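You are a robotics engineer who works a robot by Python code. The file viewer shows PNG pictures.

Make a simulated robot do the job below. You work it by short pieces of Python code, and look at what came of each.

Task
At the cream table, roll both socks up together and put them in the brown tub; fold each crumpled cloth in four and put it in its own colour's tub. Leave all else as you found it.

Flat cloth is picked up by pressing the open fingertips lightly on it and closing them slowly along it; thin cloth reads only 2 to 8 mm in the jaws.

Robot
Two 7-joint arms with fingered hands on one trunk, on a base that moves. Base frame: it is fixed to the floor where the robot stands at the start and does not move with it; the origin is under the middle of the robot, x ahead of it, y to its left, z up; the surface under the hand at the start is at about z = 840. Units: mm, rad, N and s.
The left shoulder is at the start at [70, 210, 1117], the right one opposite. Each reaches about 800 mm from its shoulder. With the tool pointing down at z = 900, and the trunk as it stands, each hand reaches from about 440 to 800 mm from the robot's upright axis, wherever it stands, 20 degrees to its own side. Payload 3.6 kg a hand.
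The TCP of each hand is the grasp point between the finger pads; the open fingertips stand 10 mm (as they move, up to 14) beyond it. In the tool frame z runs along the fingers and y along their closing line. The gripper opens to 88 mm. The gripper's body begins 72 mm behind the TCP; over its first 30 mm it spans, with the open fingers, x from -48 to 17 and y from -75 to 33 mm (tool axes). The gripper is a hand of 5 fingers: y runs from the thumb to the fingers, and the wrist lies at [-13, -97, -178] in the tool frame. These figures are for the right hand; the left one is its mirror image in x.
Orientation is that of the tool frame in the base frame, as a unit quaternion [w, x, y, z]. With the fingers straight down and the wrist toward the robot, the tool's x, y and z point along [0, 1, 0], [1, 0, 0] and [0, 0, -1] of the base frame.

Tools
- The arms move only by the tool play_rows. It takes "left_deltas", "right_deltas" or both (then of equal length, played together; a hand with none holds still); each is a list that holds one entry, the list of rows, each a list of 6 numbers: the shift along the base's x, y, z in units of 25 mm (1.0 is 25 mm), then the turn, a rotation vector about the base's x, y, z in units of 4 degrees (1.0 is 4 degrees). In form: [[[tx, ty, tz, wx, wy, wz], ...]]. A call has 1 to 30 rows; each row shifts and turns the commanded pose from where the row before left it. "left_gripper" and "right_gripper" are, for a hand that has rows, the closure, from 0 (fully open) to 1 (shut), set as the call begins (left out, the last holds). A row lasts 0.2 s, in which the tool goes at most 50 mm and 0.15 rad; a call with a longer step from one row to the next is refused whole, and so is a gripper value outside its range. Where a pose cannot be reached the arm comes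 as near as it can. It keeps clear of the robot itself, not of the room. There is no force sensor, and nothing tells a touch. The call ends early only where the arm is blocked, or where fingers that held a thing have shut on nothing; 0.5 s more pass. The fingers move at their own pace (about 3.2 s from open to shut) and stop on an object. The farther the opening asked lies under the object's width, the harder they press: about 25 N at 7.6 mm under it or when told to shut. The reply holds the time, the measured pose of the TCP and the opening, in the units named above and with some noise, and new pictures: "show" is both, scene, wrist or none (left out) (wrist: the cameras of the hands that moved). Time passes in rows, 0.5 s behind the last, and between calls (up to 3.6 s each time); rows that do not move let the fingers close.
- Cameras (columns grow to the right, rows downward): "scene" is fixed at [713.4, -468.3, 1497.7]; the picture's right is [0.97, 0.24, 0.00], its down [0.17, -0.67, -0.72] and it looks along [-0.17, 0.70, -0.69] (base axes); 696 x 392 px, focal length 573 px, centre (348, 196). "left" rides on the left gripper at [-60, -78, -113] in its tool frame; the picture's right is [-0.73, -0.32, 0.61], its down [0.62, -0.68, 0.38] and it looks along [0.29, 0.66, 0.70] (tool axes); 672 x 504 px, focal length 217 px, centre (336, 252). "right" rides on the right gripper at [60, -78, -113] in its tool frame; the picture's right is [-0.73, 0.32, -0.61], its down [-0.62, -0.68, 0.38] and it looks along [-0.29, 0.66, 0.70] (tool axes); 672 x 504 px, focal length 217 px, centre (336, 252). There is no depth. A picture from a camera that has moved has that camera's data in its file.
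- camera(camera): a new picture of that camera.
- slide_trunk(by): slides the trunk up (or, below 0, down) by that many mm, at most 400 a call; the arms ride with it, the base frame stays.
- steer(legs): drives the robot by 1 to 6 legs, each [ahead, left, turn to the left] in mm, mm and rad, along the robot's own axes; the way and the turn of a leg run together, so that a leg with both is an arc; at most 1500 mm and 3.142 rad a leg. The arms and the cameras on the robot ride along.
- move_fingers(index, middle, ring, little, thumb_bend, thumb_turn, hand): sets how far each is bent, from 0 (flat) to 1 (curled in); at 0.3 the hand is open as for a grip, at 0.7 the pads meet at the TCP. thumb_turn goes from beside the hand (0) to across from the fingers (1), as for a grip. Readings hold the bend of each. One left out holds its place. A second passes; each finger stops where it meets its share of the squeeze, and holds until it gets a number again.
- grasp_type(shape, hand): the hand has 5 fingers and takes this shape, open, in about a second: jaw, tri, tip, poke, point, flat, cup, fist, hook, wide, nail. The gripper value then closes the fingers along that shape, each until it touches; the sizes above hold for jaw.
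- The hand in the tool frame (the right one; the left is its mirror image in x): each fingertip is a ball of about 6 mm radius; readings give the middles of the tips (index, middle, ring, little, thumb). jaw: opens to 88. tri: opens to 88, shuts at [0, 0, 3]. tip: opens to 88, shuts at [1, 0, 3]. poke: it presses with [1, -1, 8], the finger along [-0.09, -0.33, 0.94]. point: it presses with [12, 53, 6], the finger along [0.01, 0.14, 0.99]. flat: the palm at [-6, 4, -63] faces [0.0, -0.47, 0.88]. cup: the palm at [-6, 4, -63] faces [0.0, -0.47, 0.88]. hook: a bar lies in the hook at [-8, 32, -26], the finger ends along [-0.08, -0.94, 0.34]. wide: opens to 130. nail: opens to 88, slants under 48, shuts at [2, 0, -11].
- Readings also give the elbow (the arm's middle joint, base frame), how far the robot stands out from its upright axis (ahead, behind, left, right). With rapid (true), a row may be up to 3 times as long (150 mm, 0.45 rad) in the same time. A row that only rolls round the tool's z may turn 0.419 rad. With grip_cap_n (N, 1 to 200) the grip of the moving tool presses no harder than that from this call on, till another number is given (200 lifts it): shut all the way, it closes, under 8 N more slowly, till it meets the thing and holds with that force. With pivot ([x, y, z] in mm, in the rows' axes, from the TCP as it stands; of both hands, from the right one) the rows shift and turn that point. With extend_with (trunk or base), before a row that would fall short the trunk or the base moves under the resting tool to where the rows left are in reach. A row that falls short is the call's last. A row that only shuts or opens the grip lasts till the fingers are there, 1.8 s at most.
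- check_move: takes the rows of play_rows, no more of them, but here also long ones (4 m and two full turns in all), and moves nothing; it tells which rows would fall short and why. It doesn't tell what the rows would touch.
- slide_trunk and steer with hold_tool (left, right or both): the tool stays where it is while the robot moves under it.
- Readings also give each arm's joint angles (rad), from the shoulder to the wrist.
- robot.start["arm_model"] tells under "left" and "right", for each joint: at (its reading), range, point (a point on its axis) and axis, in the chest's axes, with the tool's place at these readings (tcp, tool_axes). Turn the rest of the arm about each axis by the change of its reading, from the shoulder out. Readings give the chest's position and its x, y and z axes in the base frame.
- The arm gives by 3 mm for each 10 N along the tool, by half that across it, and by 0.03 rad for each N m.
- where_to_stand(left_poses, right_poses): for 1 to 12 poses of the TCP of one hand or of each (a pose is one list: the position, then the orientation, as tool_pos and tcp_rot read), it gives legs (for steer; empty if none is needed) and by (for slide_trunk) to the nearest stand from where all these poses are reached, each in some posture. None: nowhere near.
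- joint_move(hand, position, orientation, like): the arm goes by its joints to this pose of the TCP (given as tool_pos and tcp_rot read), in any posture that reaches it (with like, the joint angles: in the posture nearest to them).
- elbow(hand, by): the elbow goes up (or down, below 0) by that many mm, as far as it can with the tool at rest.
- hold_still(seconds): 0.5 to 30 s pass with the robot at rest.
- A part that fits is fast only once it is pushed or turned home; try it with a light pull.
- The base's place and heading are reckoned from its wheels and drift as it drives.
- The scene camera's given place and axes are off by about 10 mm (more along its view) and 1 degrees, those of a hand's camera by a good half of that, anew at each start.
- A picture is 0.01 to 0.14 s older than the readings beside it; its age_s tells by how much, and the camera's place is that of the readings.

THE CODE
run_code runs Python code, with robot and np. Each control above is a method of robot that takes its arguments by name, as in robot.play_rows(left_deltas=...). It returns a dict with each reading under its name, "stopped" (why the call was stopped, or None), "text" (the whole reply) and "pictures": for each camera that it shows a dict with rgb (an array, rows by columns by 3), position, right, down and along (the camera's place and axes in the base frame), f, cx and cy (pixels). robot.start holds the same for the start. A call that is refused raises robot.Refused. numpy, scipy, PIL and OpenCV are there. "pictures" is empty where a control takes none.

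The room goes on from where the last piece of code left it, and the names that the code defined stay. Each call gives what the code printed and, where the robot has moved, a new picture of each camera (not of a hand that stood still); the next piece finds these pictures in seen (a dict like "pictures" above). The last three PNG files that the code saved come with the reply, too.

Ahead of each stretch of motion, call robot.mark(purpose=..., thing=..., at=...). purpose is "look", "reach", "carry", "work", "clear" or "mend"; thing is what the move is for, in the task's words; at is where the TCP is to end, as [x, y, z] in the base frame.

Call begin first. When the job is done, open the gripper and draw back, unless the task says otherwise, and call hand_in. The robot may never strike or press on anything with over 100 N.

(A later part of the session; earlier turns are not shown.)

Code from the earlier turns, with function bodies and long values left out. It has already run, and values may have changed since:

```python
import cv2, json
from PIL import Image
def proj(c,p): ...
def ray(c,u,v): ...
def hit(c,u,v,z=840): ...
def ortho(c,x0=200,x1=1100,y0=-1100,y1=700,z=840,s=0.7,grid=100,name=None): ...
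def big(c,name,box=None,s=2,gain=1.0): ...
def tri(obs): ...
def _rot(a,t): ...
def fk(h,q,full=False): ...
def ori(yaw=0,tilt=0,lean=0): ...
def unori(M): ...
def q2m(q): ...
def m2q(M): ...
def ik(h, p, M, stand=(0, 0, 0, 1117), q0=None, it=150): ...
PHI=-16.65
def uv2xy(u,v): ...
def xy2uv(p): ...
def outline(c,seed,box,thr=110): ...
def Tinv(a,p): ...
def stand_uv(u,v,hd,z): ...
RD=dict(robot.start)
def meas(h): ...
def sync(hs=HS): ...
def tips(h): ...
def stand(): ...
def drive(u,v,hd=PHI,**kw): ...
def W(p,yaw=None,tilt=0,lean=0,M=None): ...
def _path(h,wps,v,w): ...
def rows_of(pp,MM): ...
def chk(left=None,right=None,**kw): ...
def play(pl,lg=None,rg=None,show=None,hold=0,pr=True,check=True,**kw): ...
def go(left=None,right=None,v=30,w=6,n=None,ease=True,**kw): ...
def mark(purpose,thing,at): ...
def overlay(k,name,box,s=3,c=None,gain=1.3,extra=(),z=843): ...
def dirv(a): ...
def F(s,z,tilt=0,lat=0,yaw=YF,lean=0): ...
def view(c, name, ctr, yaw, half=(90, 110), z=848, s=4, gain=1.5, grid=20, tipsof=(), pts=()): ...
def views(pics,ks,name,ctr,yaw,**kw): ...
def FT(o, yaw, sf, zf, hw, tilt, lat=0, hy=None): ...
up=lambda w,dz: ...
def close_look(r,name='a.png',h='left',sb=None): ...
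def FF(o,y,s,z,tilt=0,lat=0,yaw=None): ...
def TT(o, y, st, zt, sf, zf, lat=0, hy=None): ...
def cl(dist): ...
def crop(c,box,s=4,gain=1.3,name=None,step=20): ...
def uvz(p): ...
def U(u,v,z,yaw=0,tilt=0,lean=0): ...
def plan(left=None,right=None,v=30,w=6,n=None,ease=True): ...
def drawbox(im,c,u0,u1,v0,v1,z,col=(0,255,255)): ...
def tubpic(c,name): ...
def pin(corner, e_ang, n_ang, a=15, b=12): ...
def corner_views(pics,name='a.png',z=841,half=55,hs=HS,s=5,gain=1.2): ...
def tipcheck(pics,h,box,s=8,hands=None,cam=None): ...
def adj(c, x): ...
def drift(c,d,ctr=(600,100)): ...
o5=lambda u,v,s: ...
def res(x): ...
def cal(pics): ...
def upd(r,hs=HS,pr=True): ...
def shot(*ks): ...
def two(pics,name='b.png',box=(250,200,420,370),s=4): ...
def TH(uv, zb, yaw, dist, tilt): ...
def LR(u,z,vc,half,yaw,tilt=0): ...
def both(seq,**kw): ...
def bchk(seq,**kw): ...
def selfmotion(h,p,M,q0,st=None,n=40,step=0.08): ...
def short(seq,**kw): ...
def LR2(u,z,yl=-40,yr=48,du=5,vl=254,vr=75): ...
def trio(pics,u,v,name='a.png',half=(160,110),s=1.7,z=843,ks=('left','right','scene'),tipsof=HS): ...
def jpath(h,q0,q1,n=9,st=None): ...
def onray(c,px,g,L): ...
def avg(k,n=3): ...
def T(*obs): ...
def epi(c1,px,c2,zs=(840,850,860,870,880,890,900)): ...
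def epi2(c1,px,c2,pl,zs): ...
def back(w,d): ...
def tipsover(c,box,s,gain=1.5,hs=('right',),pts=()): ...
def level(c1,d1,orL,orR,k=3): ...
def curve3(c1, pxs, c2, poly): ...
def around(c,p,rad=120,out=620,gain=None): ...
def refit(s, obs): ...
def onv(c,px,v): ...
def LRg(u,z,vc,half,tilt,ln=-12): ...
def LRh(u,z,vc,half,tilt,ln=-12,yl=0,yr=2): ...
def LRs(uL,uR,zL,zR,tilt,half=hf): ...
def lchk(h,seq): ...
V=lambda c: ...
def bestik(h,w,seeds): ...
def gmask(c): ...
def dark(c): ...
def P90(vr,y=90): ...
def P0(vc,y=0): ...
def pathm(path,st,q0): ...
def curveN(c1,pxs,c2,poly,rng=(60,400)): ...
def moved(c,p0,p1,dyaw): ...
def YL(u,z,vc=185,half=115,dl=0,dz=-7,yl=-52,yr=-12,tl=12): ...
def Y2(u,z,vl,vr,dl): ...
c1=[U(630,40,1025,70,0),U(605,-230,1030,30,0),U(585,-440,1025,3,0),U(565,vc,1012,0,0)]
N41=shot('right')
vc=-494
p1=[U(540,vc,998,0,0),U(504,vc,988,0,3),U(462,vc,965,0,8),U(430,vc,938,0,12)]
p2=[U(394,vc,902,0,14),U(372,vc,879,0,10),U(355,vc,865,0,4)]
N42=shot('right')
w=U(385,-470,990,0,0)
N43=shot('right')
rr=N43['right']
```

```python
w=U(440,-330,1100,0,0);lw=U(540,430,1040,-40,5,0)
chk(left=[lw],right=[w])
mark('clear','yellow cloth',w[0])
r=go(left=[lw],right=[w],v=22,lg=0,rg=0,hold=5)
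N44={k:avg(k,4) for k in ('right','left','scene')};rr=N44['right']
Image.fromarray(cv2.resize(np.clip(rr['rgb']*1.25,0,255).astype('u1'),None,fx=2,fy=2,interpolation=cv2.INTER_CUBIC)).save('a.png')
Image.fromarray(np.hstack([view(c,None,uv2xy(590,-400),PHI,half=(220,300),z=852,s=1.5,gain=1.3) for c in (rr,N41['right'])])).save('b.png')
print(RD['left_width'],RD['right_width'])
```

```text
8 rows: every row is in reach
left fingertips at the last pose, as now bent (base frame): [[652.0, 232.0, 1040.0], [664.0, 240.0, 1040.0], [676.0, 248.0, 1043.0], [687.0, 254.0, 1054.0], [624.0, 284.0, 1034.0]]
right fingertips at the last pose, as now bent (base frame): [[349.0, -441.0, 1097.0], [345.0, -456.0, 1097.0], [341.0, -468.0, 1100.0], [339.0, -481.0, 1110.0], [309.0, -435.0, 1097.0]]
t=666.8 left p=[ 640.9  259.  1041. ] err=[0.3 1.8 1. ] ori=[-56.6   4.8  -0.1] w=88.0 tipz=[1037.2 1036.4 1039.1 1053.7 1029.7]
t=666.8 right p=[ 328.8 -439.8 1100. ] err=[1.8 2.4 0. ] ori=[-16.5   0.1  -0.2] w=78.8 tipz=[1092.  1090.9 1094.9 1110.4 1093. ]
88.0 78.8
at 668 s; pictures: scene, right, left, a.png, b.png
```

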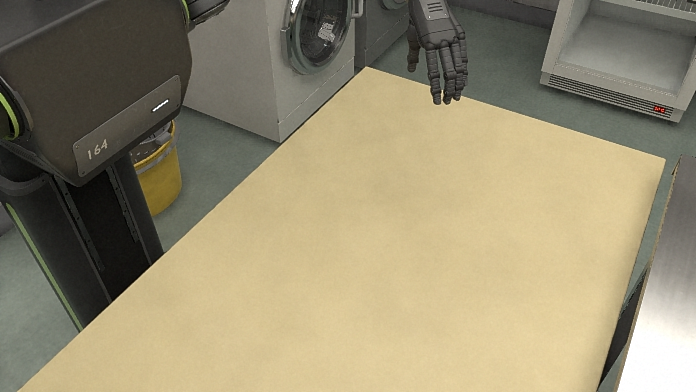

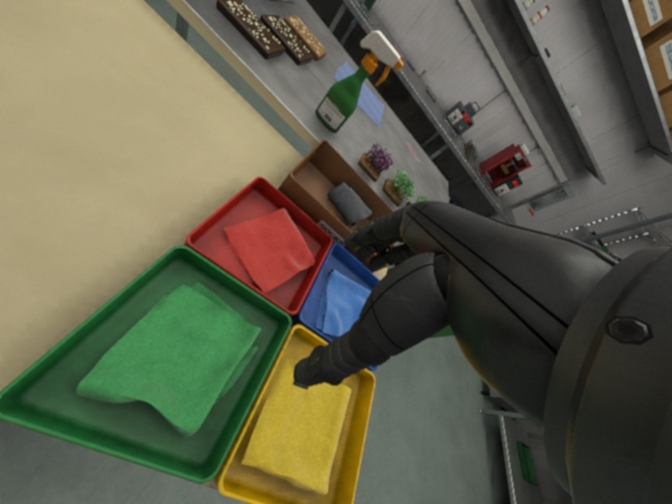

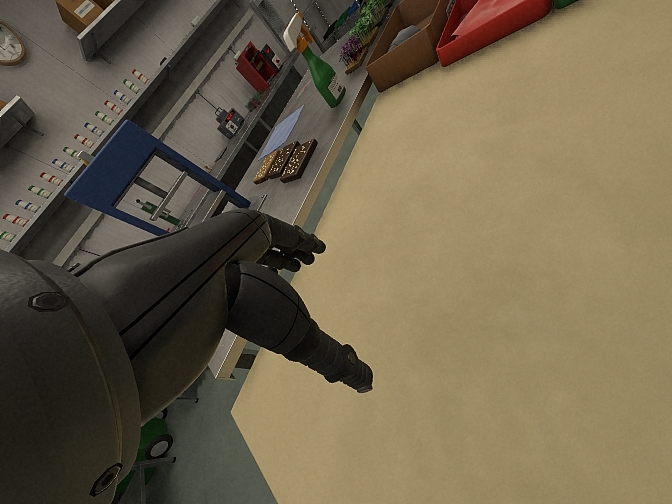

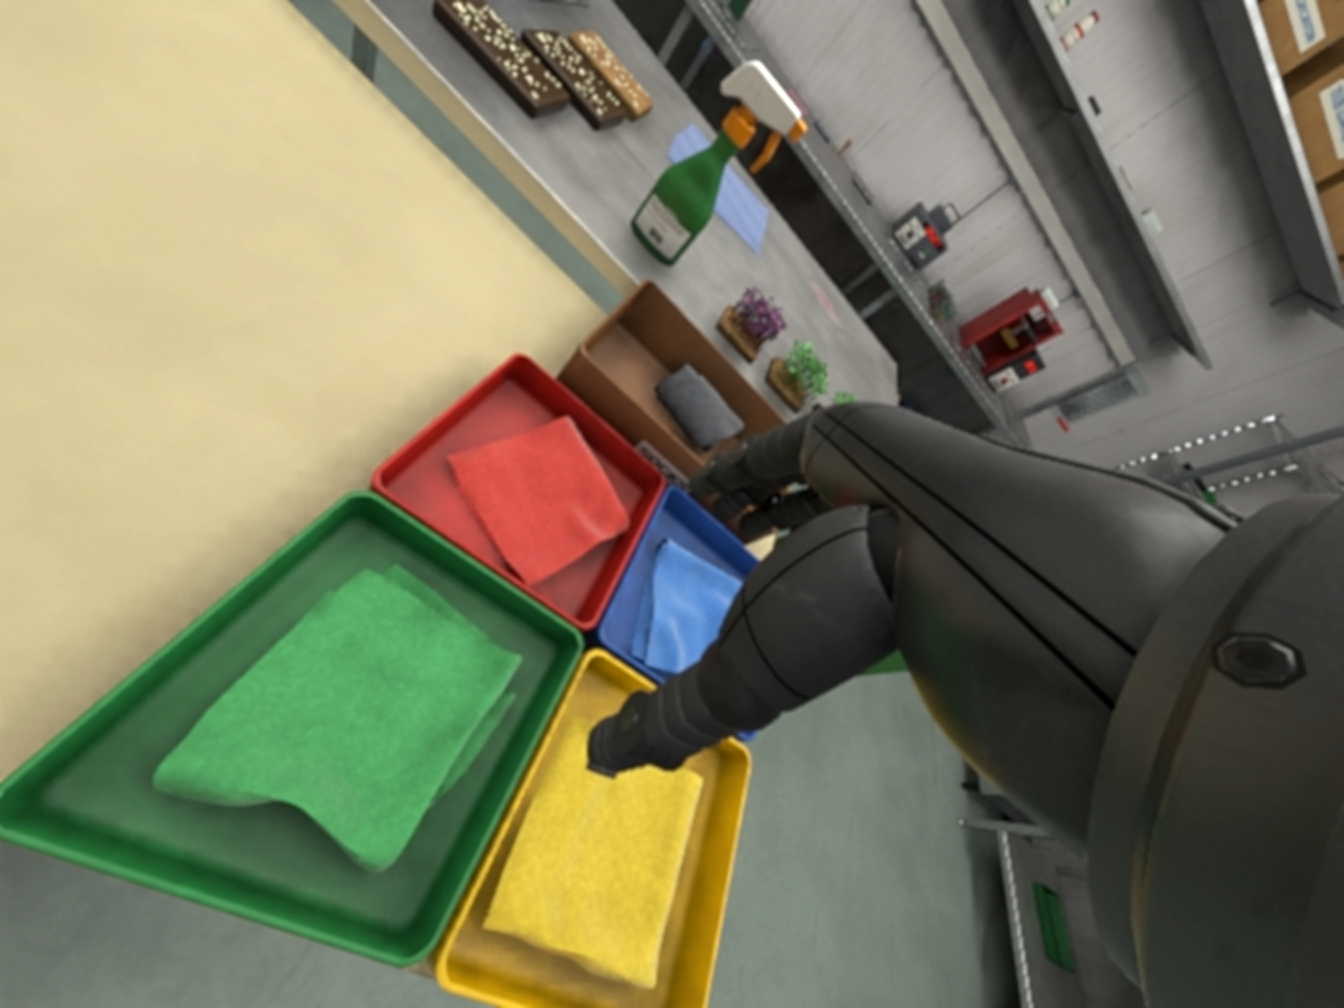

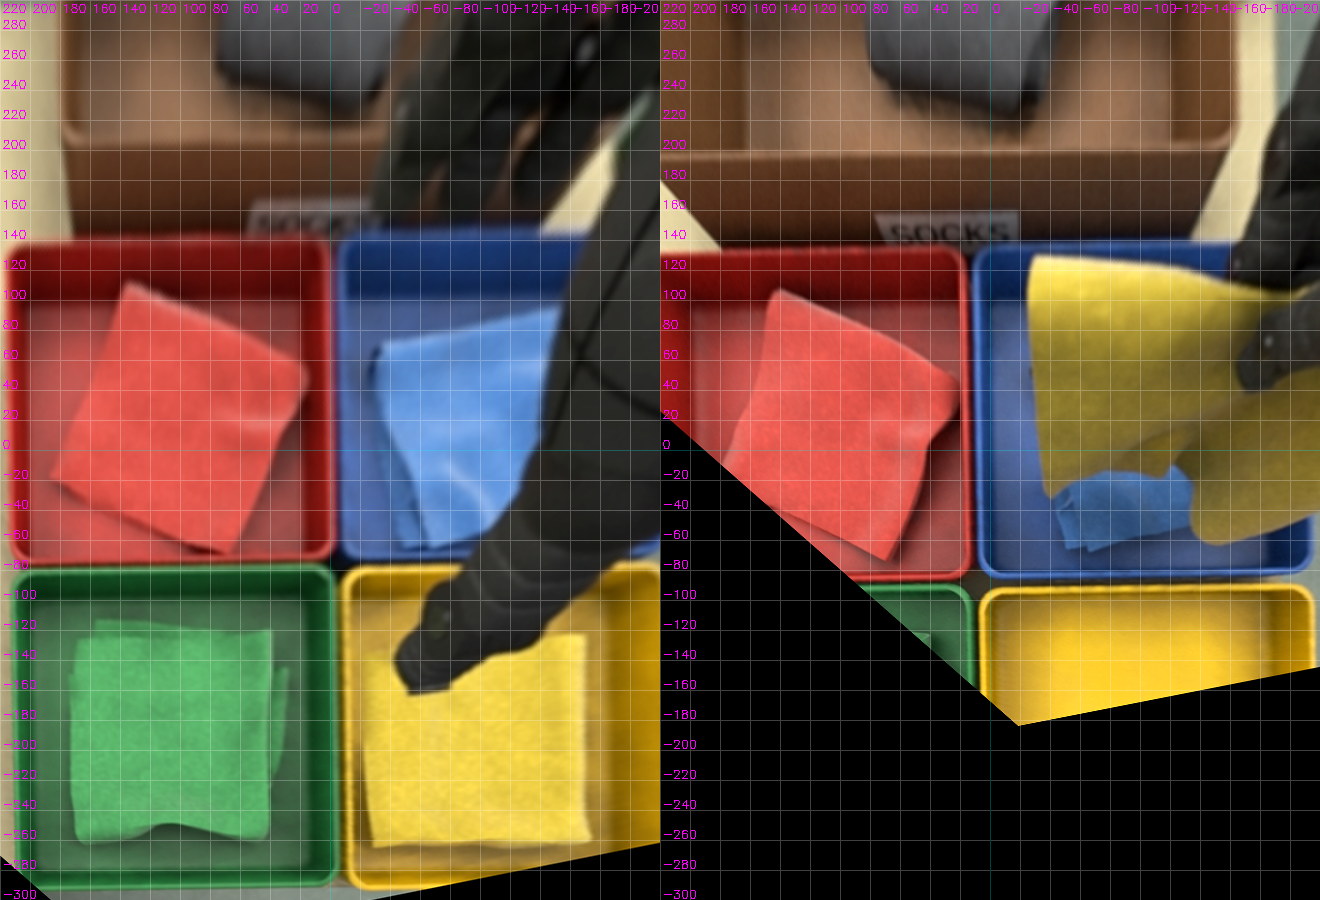

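Request:
hand_in()

```text
Handed in.
```

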